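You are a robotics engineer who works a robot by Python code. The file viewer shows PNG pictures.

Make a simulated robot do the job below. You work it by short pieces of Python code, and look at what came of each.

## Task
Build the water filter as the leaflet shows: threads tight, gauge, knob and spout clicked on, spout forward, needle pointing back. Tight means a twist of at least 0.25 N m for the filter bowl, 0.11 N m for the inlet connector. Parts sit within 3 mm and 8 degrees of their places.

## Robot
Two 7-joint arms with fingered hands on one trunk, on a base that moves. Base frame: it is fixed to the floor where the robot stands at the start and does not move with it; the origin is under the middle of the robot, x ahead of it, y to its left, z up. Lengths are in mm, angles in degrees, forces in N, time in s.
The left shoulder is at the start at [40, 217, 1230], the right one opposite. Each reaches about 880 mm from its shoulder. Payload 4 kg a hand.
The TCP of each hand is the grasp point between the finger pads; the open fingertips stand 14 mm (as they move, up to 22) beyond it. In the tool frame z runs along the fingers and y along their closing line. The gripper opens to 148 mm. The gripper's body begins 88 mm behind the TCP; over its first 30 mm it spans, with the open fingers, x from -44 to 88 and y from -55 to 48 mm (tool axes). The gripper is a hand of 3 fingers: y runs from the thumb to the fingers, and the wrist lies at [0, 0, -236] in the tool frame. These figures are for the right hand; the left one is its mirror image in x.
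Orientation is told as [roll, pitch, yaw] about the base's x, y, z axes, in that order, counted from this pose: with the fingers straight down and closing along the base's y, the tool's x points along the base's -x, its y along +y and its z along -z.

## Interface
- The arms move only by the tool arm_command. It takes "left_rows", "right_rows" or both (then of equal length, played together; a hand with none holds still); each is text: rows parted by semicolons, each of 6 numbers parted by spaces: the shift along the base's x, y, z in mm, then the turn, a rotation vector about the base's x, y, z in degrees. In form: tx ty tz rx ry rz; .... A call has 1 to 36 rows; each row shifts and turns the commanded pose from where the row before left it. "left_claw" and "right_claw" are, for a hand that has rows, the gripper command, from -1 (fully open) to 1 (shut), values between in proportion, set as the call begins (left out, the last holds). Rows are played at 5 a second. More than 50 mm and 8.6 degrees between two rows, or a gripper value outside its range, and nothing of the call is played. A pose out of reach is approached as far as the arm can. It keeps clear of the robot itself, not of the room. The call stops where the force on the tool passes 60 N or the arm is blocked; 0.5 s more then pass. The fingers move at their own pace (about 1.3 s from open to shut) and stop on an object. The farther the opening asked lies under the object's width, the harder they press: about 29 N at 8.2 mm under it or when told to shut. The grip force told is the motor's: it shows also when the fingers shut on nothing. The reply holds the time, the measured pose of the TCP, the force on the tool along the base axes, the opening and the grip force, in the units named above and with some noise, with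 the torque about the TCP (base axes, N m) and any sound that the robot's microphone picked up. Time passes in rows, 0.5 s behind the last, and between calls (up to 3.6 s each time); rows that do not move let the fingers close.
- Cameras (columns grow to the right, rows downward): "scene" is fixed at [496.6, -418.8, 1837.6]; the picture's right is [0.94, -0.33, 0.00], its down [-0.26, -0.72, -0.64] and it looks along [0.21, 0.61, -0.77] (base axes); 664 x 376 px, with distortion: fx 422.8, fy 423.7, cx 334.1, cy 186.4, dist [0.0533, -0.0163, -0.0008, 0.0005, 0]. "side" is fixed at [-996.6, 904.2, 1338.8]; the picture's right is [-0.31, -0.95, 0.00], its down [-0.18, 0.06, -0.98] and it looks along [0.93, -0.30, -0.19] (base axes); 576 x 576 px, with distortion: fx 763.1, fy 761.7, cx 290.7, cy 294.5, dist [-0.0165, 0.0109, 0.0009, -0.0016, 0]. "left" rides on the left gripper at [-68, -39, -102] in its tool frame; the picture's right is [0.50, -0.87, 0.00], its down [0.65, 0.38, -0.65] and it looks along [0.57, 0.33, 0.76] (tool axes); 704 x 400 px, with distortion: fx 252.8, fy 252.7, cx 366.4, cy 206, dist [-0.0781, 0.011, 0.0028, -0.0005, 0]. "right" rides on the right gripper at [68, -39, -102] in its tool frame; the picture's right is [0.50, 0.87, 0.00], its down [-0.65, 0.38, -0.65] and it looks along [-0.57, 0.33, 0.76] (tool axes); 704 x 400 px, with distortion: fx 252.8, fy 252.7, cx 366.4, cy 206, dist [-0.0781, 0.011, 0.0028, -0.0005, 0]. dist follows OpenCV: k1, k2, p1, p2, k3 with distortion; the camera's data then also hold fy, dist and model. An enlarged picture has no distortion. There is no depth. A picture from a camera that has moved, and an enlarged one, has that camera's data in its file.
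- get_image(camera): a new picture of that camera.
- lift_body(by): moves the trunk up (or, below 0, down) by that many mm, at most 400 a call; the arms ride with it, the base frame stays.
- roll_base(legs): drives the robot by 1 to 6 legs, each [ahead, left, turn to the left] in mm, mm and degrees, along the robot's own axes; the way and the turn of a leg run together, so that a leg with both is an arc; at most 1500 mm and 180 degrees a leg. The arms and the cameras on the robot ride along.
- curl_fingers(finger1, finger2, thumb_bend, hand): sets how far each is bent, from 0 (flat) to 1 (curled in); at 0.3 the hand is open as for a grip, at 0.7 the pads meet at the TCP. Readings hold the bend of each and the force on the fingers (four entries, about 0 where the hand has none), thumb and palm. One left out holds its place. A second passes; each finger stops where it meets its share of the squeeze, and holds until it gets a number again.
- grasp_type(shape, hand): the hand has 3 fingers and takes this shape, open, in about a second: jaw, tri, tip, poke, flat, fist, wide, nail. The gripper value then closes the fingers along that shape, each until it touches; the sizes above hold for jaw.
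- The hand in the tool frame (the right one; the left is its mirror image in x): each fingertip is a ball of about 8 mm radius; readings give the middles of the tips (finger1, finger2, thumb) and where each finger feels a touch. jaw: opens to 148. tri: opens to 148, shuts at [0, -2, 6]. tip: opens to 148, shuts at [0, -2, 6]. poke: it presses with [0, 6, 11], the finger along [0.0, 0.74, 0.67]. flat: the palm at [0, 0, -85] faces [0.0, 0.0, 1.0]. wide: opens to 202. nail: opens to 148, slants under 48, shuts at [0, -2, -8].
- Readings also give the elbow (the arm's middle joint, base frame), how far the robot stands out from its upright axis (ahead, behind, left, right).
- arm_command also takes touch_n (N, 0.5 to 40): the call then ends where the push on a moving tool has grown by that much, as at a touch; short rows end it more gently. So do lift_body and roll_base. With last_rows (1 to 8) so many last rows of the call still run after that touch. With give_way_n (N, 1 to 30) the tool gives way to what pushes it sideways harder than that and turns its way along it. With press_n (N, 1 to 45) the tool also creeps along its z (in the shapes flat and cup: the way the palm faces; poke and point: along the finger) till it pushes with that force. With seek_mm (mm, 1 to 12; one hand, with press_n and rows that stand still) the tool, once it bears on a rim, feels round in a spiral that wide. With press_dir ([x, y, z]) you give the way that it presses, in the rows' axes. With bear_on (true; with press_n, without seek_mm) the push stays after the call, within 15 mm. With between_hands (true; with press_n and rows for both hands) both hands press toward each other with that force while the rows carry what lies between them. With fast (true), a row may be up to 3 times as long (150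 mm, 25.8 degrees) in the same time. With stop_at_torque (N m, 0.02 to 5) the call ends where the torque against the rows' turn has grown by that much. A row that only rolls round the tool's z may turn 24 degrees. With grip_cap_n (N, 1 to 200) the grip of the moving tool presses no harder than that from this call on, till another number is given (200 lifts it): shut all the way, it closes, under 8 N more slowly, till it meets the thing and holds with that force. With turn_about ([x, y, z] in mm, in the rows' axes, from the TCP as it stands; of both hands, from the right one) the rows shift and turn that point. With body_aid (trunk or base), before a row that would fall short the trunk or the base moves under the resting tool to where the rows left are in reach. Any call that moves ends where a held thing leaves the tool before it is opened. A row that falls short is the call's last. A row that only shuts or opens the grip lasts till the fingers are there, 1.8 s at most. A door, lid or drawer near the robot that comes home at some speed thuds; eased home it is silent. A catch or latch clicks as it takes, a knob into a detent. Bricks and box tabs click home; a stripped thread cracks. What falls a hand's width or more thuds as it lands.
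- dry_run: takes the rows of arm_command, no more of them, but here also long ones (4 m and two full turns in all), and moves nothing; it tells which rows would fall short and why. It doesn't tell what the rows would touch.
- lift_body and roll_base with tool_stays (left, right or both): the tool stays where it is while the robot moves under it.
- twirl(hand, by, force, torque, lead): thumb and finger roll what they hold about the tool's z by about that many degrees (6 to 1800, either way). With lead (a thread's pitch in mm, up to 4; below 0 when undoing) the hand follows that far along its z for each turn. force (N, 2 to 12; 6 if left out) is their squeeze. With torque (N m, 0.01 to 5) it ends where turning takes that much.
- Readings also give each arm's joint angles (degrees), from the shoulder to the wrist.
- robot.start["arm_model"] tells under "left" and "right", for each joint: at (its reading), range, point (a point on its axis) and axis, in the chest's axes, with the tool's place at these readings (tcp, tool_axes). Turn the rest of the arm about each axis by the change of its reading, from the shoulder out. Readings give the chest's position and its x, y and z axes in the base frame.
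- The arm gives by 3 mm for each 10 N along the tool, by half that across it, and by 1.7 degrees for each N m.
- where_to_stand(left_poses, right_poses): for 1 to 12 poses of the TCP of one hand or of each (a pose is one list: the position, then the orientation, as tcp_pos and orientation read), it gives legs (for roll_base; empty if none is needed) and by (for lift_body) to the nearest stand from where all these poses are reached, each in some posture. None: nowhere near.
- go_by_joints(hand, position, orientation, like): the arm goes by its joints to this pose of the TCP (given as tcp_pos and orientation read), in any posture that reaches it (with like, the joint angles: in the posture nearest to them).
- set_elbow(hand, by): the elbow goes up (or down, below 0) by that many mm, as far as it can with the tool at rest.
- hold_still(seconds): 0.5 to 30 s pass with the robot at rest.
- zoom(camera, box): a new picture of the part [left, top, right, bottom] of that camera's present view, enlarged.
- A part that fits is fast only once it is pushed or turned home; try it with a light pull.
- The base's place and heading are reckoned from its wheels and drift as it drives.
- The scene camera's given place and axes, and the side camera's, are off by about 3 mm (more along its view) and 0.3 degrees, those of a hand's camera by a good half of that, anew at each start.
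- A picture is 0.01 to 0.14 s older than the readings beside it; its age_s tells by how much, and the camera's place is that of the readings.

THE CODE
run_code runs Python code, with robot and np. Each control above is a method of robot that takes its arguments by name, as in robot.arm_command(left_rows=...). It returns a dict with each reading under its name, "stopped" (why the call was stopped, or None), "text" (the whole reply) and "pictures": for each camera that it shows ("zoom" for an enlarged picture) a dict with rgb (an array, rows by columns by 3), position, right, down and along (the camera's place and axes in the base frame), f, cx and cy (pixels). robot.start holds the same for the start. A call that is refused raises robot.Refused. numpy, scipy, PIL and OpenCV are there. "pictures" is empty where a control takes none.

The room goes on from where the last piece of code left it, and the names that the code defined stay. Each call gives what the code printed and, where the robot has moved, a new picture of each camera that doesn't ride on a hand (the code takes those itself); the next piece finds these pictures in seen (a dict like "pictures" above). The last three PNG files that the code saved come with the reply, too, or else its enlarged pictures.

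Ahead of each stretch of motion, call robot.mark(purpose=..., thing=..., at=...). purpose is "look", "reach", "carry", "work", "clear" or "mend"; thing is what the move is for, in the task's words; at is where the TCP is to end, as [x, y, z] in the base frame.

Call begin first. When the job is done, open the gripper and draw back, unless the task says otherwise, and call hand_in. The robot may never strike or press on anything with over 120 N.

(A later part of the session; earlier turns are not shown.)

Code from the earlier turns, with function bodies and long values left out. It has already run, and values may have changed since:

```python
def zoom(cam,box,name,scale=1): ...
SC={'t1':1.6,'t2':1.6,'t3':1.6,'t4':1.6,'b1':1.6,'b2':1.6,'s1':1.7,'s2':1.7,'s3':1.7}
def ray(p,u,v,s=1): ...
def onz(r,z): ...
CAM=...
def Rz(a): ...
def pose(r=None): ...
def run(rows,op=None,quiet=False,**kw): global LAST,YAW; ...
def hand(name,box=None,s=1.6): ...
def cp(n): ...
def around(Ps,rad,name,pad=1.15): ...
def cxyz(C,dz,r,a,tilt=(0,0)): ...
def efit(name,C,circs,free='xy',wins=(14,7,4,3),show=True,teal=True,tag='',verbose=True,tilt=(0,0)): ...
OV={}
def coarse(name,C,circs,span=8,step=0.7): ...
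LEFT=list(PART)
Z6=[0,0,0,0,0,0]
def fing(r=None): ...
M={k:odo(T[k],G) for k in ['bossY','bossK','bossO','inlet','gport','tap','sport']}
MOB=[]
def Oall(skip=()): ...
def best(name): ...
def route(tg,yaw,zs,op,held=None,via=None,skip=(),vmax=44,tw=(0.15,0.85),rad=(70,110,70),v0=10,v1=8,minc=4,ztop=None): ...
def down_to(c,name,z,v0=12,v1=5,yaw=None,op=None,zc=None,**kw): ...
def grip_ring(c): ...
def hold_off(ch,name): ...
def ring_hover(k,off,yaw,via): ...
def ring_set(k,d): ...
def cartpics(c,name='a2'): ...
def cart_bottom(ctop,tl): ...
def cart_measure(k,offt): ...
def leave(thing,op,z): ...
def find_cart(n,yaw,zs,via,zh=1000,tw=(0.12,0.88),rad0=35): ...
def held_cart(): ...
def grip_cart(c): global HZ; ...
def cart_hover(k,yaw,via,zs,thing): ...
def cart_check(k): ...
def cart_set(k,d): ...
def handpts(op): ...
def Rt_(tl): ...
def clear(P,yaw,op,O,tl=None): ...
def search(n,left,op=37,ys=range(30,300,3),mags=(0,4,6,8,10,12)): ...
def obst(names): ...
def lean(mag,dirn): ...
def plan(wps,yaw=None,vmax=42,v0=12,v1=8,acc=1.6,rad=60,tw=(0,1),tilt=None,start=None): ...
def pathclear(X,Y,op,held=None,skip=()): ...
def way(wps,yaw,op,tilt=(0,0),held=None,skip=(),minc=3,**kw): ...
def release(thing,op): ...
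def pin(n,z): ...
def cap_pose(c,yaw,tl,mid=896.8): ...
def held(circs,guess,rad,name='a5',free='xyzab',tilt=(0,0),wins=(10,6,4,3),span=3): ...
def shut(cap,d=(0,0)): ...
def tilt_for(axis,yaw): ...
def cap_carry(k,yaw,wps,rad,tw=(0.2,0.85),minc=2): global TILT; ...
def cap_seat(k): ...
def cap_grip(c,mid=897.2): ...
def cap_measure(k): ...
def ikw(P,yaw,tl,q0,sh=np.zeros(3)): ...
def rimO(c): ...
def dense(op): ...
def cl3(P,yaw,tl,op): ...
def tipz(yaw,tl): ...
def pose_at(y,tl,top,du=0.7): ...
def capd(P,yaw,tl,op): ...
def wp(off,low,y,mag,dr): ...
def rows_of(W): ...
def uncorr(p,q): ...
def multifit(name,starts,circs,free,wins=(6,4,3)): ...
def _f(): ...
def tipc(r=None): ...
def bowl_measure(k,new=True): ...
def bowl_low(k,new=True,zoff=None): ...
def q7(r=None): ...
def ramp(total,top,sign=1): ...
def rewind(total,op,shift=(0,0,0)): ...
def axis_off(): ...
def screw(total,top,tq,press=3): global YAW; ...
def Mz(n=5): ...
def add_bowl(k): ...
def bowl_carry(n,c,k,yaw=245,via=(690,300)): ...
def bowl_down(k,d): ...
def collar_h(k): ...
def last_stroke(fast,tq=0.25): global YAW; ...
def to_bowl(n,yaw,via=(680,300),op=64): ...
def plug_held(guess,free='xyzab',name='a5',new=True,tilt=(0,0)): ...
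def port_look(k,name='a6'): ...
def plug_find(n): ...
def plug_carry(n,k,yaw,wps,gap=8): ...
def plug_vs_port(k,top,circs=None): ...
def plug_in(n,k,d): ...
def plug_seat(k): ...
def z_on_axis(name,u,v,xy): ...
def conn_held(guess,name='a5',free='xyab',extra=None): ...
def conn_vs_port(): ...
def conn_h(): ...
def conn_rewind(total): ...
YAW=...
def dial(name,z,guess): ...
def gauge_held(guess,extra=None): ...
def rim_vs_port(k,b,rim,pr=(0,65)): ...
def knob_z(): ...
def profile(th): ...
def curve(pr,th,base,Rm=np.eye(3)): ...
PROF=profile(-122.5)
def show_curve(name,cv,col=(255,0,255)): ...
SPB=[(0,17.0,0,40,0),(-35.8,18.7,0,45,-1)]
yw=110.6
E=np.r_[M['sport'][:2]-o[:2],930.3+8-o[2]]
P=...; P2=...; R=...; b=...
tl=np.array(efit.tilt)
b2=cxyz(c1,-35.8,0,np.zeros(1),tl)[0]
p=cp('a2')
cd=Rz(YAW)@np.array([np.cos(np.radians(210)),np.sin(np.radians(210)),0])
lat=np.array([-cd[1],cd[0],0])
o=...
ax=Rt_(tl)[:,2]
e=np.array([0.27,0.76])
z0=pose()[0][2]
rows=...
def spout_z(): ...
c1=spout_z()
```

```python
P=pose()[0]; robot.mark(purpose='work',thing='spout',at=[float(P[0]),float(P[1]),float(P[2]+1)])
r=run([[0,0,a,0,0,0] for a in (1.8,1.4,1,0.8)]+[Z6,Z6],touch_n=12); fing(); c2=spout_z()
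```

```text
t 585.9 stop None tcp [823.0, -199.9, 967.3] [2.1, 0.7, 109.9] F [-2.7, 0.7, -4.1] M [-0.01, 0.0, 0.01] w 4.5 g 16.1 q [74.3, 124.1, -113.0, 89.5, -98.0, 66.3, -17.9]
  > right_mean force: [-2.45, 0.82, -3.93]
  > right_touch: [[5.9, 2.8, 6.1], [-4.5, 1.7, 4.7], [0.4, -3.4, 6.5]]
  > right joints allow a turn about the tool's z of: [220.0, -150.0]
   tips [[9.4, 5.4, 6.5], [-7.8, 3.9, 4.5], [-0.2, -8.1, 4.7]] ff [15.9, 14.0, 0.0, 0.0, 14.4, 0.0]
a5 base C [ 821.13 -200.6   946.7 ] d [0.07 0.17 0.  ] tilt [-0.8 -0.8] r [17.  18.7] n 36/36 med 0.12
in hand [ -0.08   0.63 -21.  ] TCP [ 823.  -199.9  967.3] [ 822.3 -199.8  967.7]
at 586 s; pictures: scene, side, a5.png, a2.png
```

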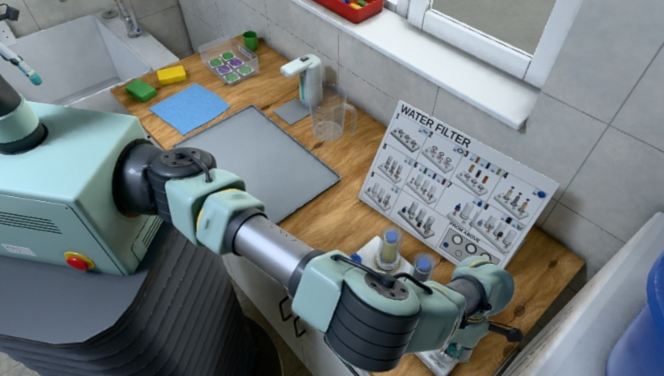

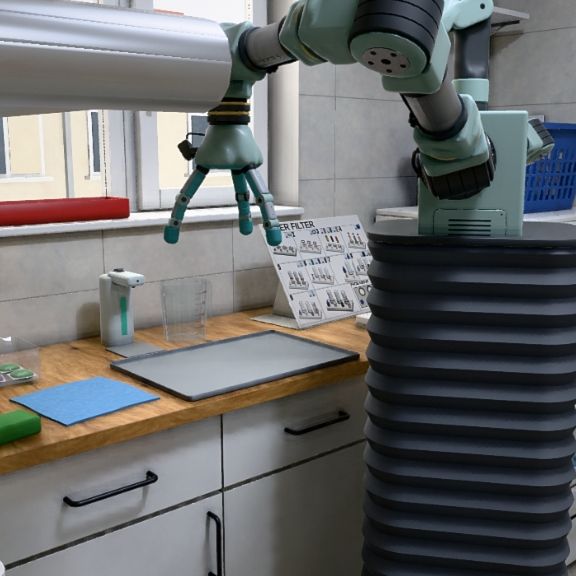

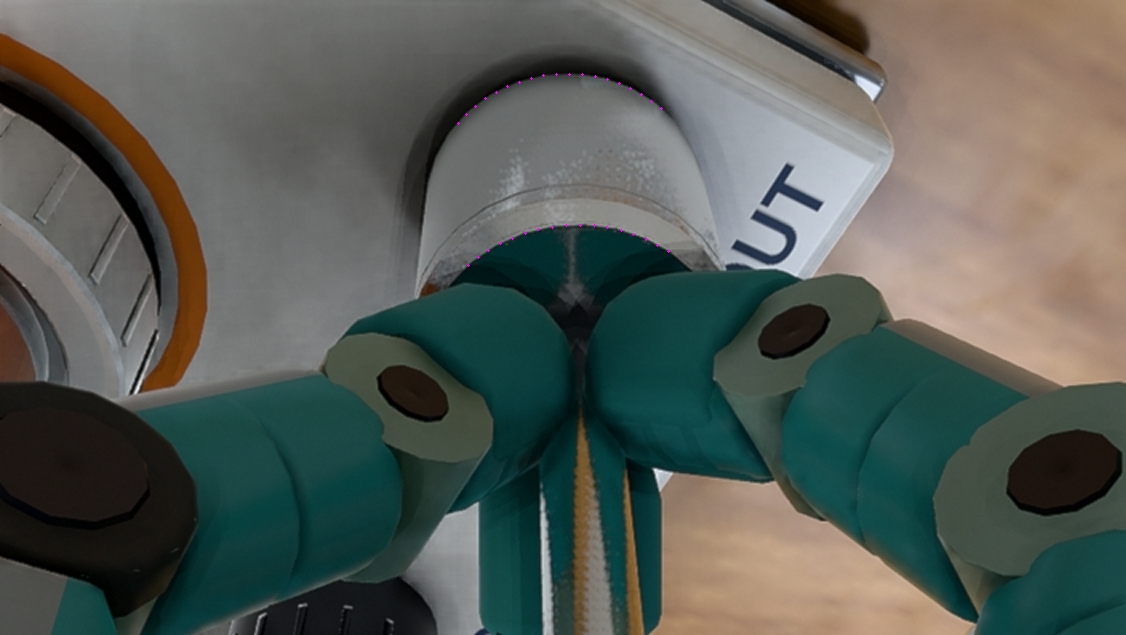

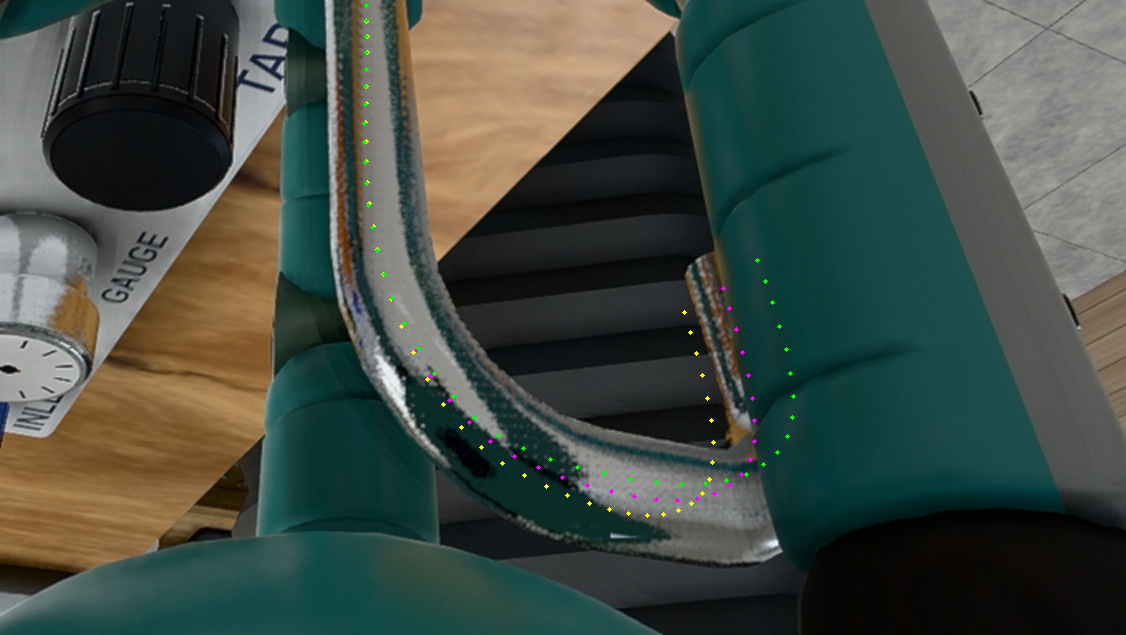

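```python
P=pose()[0]; robot.mark(purpose='clear',thing='spout',at=[float(P[0]),float(P[1]),1090.0])
print(clear(P,YAW,34,[o for o in Oall() if o[4] not in('sport','plugG')],(-1.5,1.5)))
rows=[Z6]+[[0,0,6,0.4,-0.4,0],[0,0,12,0.5,-0.5,0],[0,0,20,0.6,-0.6,0],[0,0,28,0,0,0],[0,0,28,0,0,0],[0,0,18,0,0,0],[0,0,10,0,0,0]]
r=run(rows,op=34); Cs=np.r_[M['sport'][:2],947.7]
OV.clear(); around([Cs-[0,0,36],Cs+[0,0,90],Cs+[-40,-17,75]],20,'a2'); P2=best('a2')[1]
SB=[(0,16.8,0,150,0),(-35.8,18.7,0,50,-1)]; c1=efit('a2',coarse('a2',Cs+[0,0,(P2[2]-pose()[0][2])/2],SB,3,0.3),SB,'xy',wins=(6,4,3),tag='base',show=False)
show_curve('a2',[curve(PROF,th,c1) for th in (-157.4,-165.4,-149.4)]); hand('a1')
```

```text
(np.float64(11.999728691849992), 'bowlO')
t 588.8 stop None tcp [821.9, -199.1, 1091.9] [0.0, 0.1, 109.8] F [0.3, -0.1, 0.3] M [0.0, 0.01, 0.01] w 33.1 g 0.0 q [62.8, 132.9, -91.4, 94.3, -94.9, 80.0, -25.6]
  > right joints allow a turn about the tool's z of: [200.0, -140.0]
a2 base C [ 822.25 -201.23  948.04] d [0.35 0.27 0.  ] tilt [0 0] r [16.8 18.7] n 62/82 med 0.65
at 589 s; pictures: scene, side, a2.png, a1.png
```

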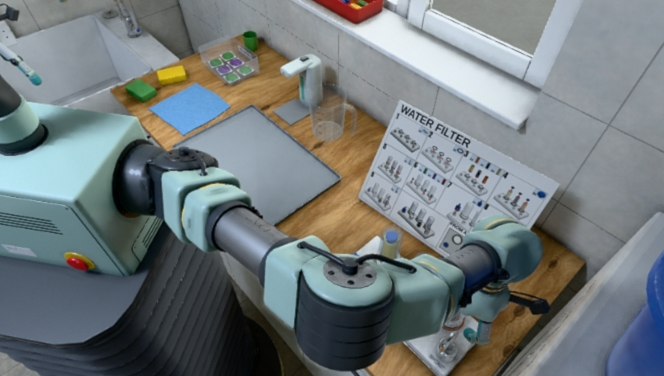

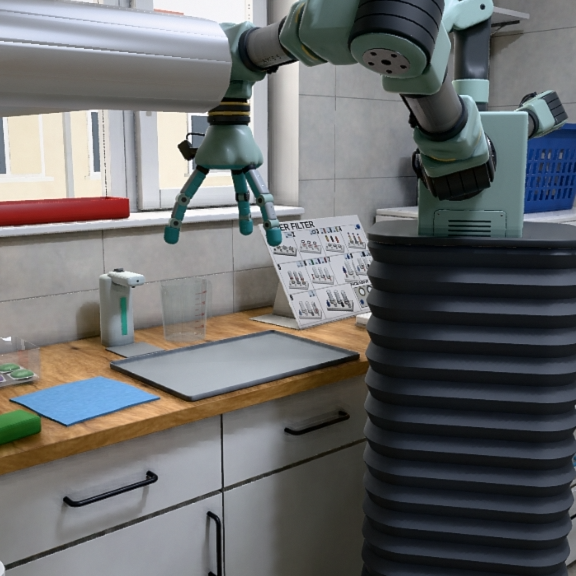

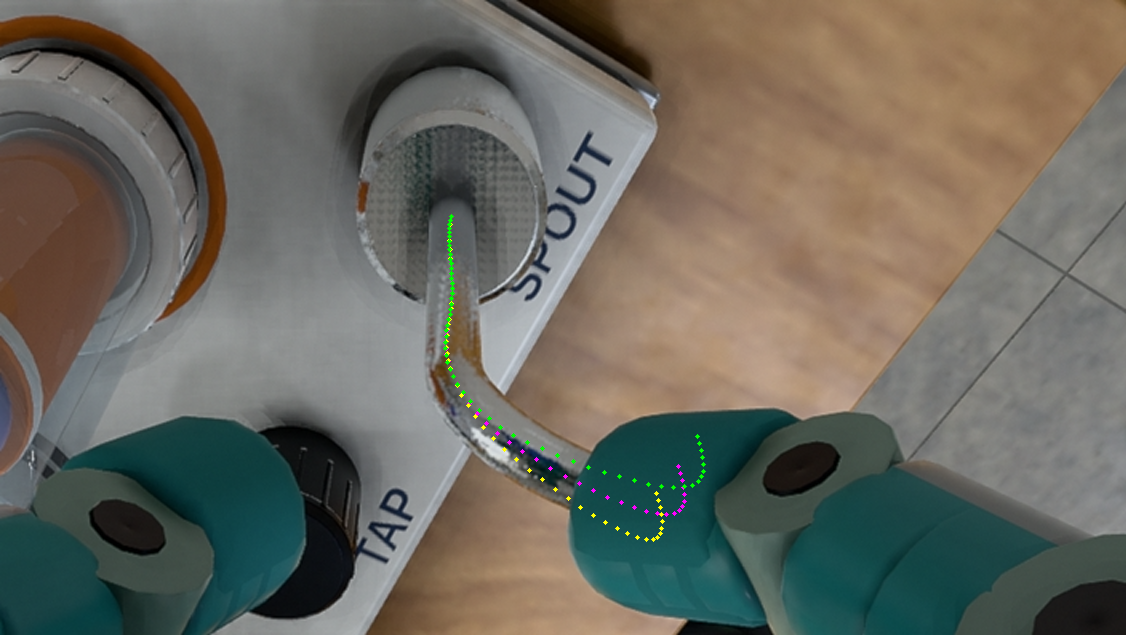

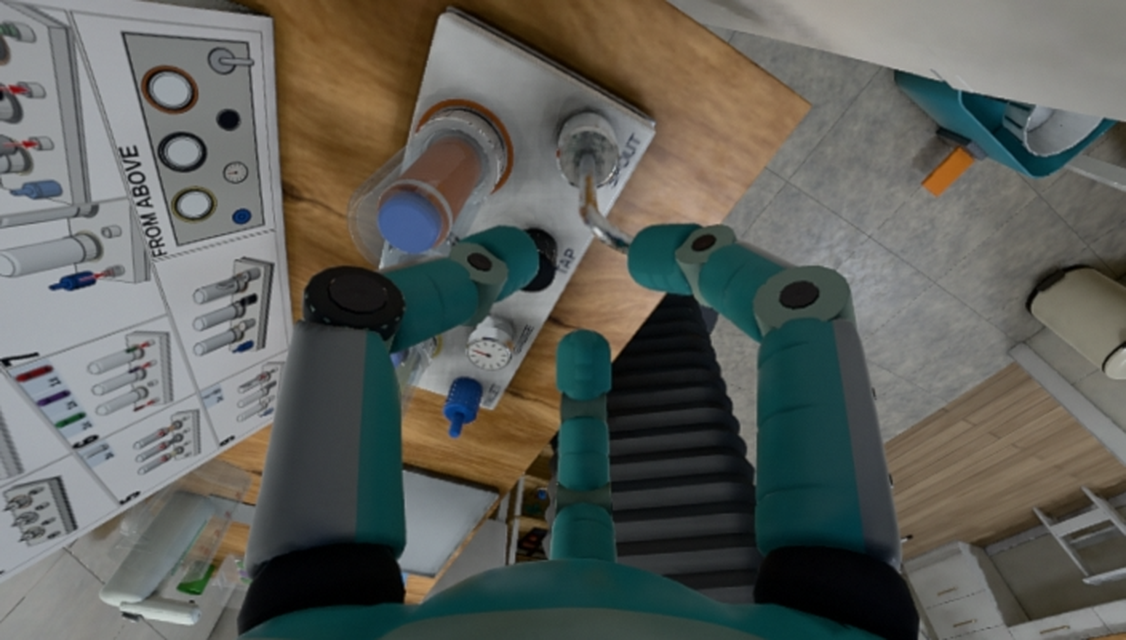

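```python
MOB.extend([(*M['sport'][:2],19,948,'spoutM'),(*M['sport'][:2],5,1041,'spoutM'),(M['sport'][0]-30,M['sport'][1]-12,16,1041,'spoutM')])
rows=way([[790,-130,1150],[732,30,1165],[695,230,1165]],110,148,rad=60,v0=12,v1=10)
if rows is not None:
    robot.mark(purpose='clear',thing='water filter',at=[695.0,230.0,1165.0])
    r=run(rows,right_claw=-1)
zoom('scene',[318,215,510,376],'b1',1.7); SC['b1']=1.7; CAM['b1']='scene'
zoom('scene',[405,305,485,372],'b2',1.7); SC['b2']=1.7; CAM['b2']='scene'
zoom('scene',[362,272,402,302],'b3',1.7); SC['b3']=1.7; CAM['b3']='scene'
```

```text
code23:9: RuntimeWarning: The iteration is not making good progress, as measured by the 
 improvement from the last ten iterations.
  return J(fsolve(lambda x:J(x)[3]-[rt,6],[0.45,0.7]))
clear: hand (49.4, 'bowlO', 0) held (999, '', 0) rows 15
t 593.2 stop None tcp [694.7, 229.3, 1164.3] [0.2, -0.1, 109.9] F [0.8, 0.5, -0.1] M [0.0, 0.0, -0.01] w 147.0 g 0.1 q [57.8, 75.4, -33.8, 132.3, -139.8, 149.3, 33.7]
  > right joints allow a turn about the tool's z of: [150.0, -220.0]
at 593 s; pictures: scene, side, b1.png, b2.png, b3.png
```

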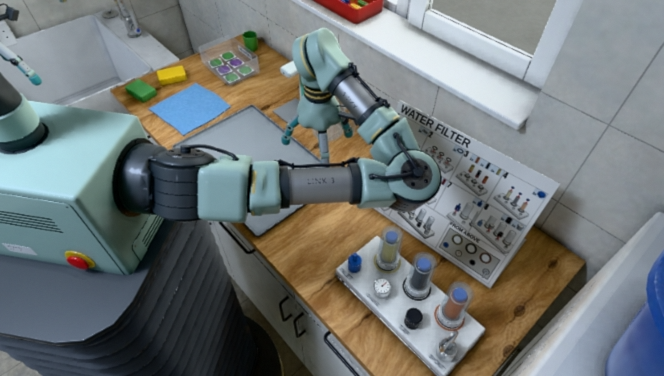

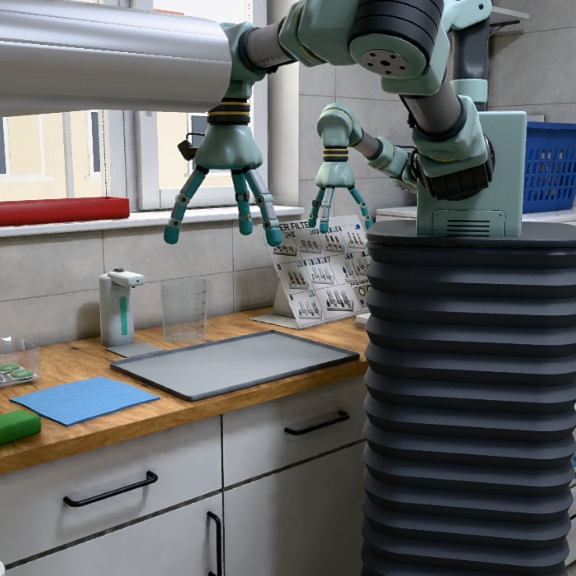

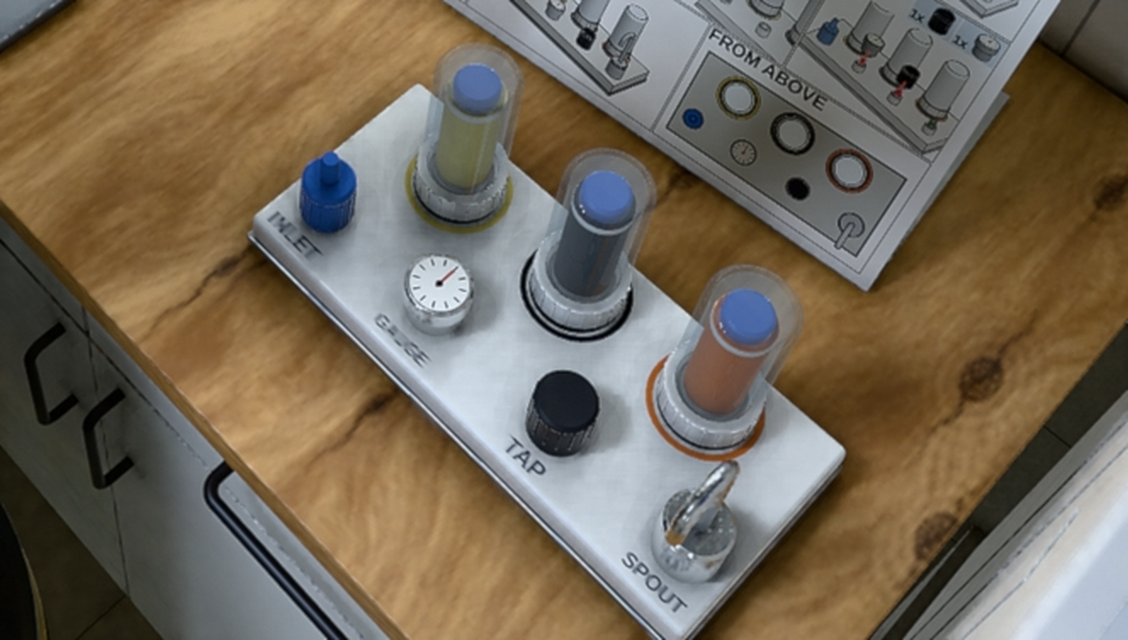

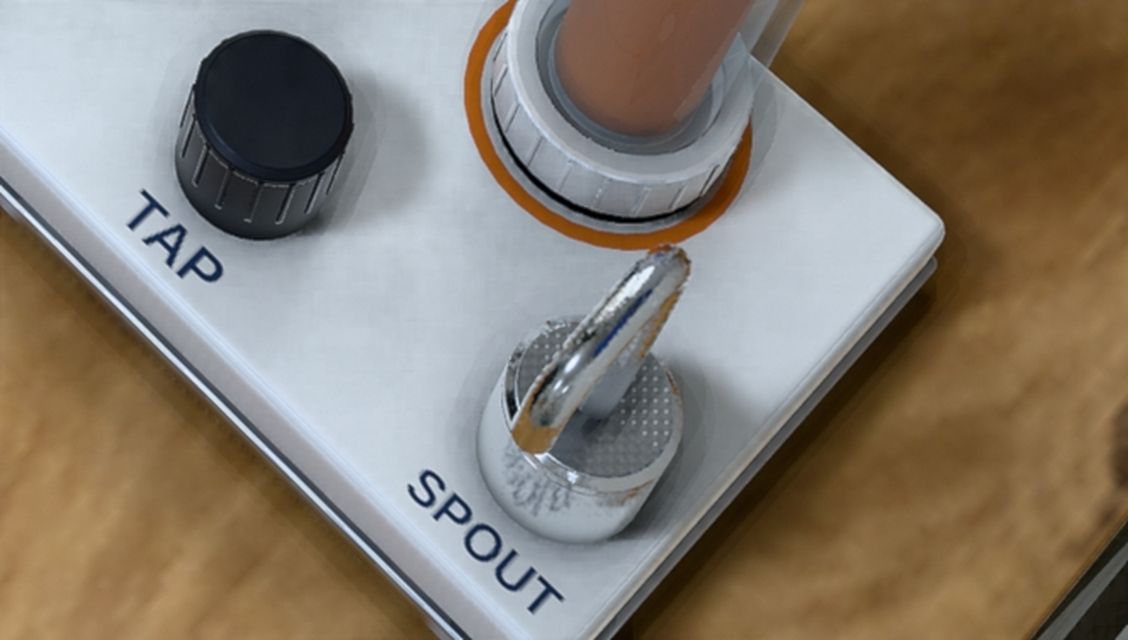

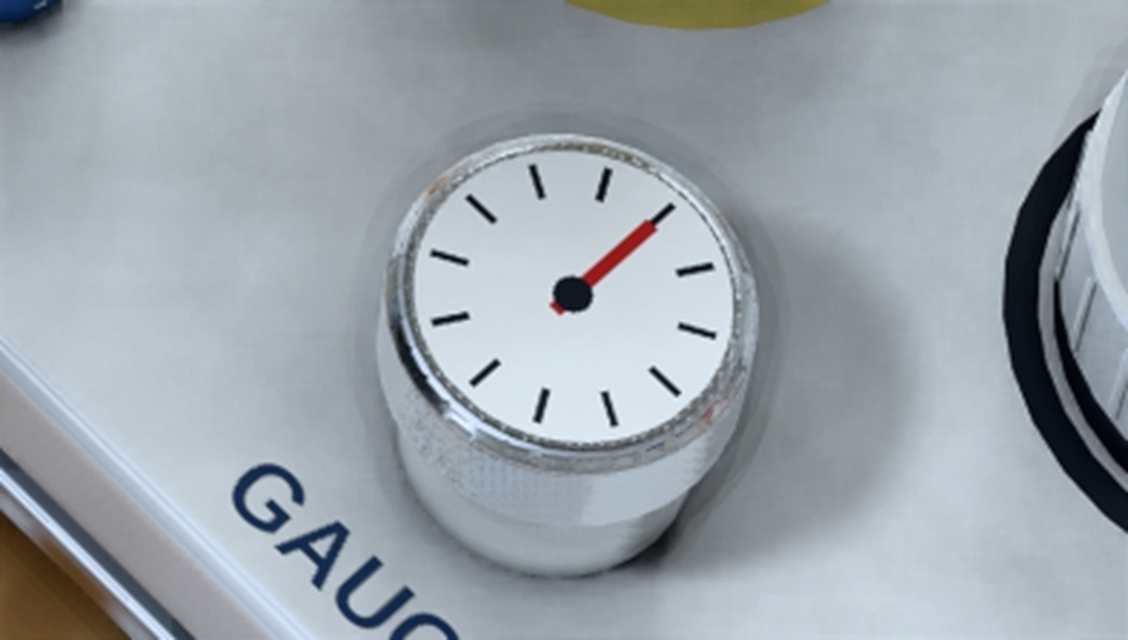

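```python
g=onz(ray(cp('b3'),572,294,1.7),946); dial('b3',946,g)
p=cp('b1'); a=onz(ray(p,419,85,1.7),912); b_=onz(ray(p,845,452,1.7),912); e=b_-a; print('back direction from the base edge %.1f'%(np.degrees(np.arctan2(e[1],e[0]))+90))
OV.clear(); c0=onz(ray(cp('b2'),598,400,1.7),947.7); c1=efit('b2',c0,[(0,16.8,0,180,0)],'xy',wins=(8,5,3),tag='spout base',show=False)
show_curve('b2',[curve(PROF,th,c1) for th in (-157.4,-165.4,-149.4)])
zoom('side',[90,260,225,380],'b3',1.4)
```

```text
hub [750.15 -25.8 ] ticks 12 centre [750.17 -25.79] r 13.57 needle 22.6 (by ticks 22.8)
back direction from the base edge 22.9
b2 spout base C [ 822.45 -195.64  947.7 ] d [-0.27  0.38  0.  ] tilt [0 0] r [16.8] n 42/72 med 0.44
at 593 s; pictures: b2.png, b3.png
```

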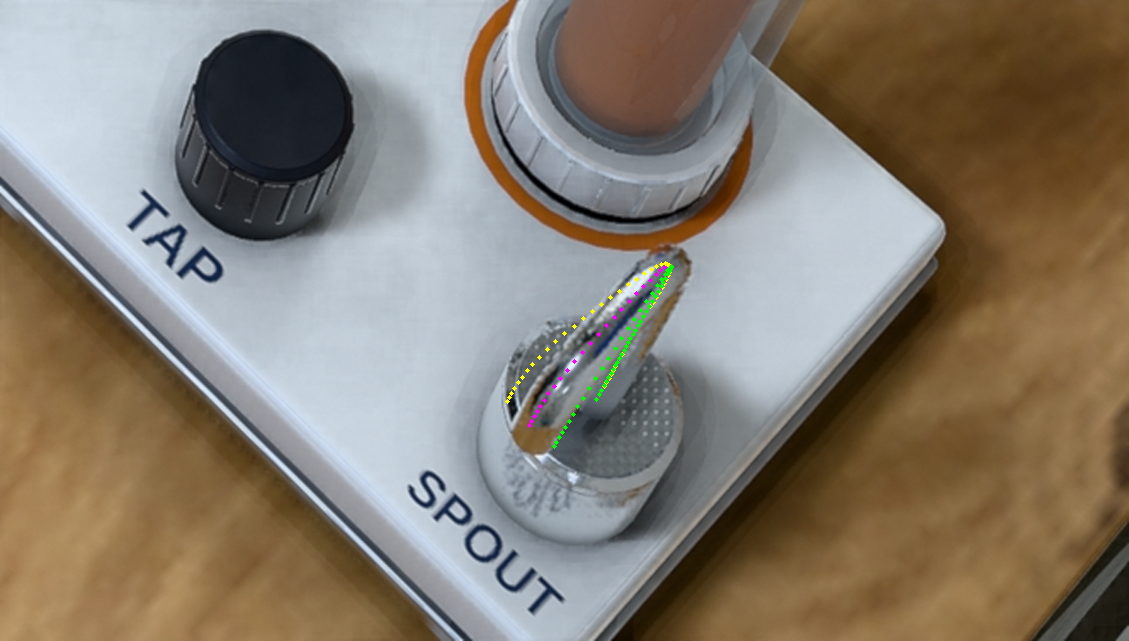

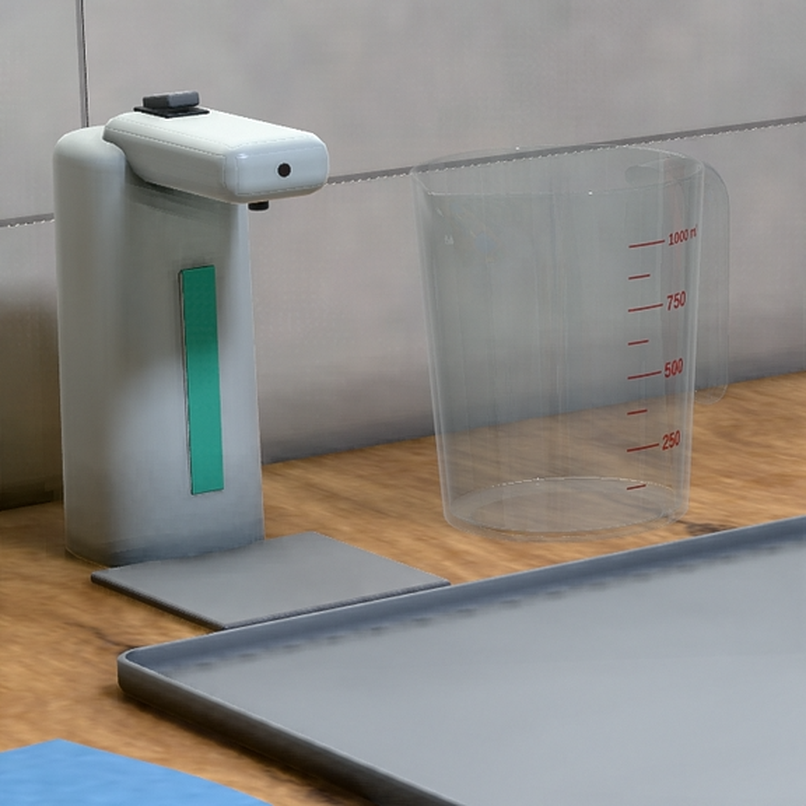

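Request:
hand_in()

```text
Handed in.
```

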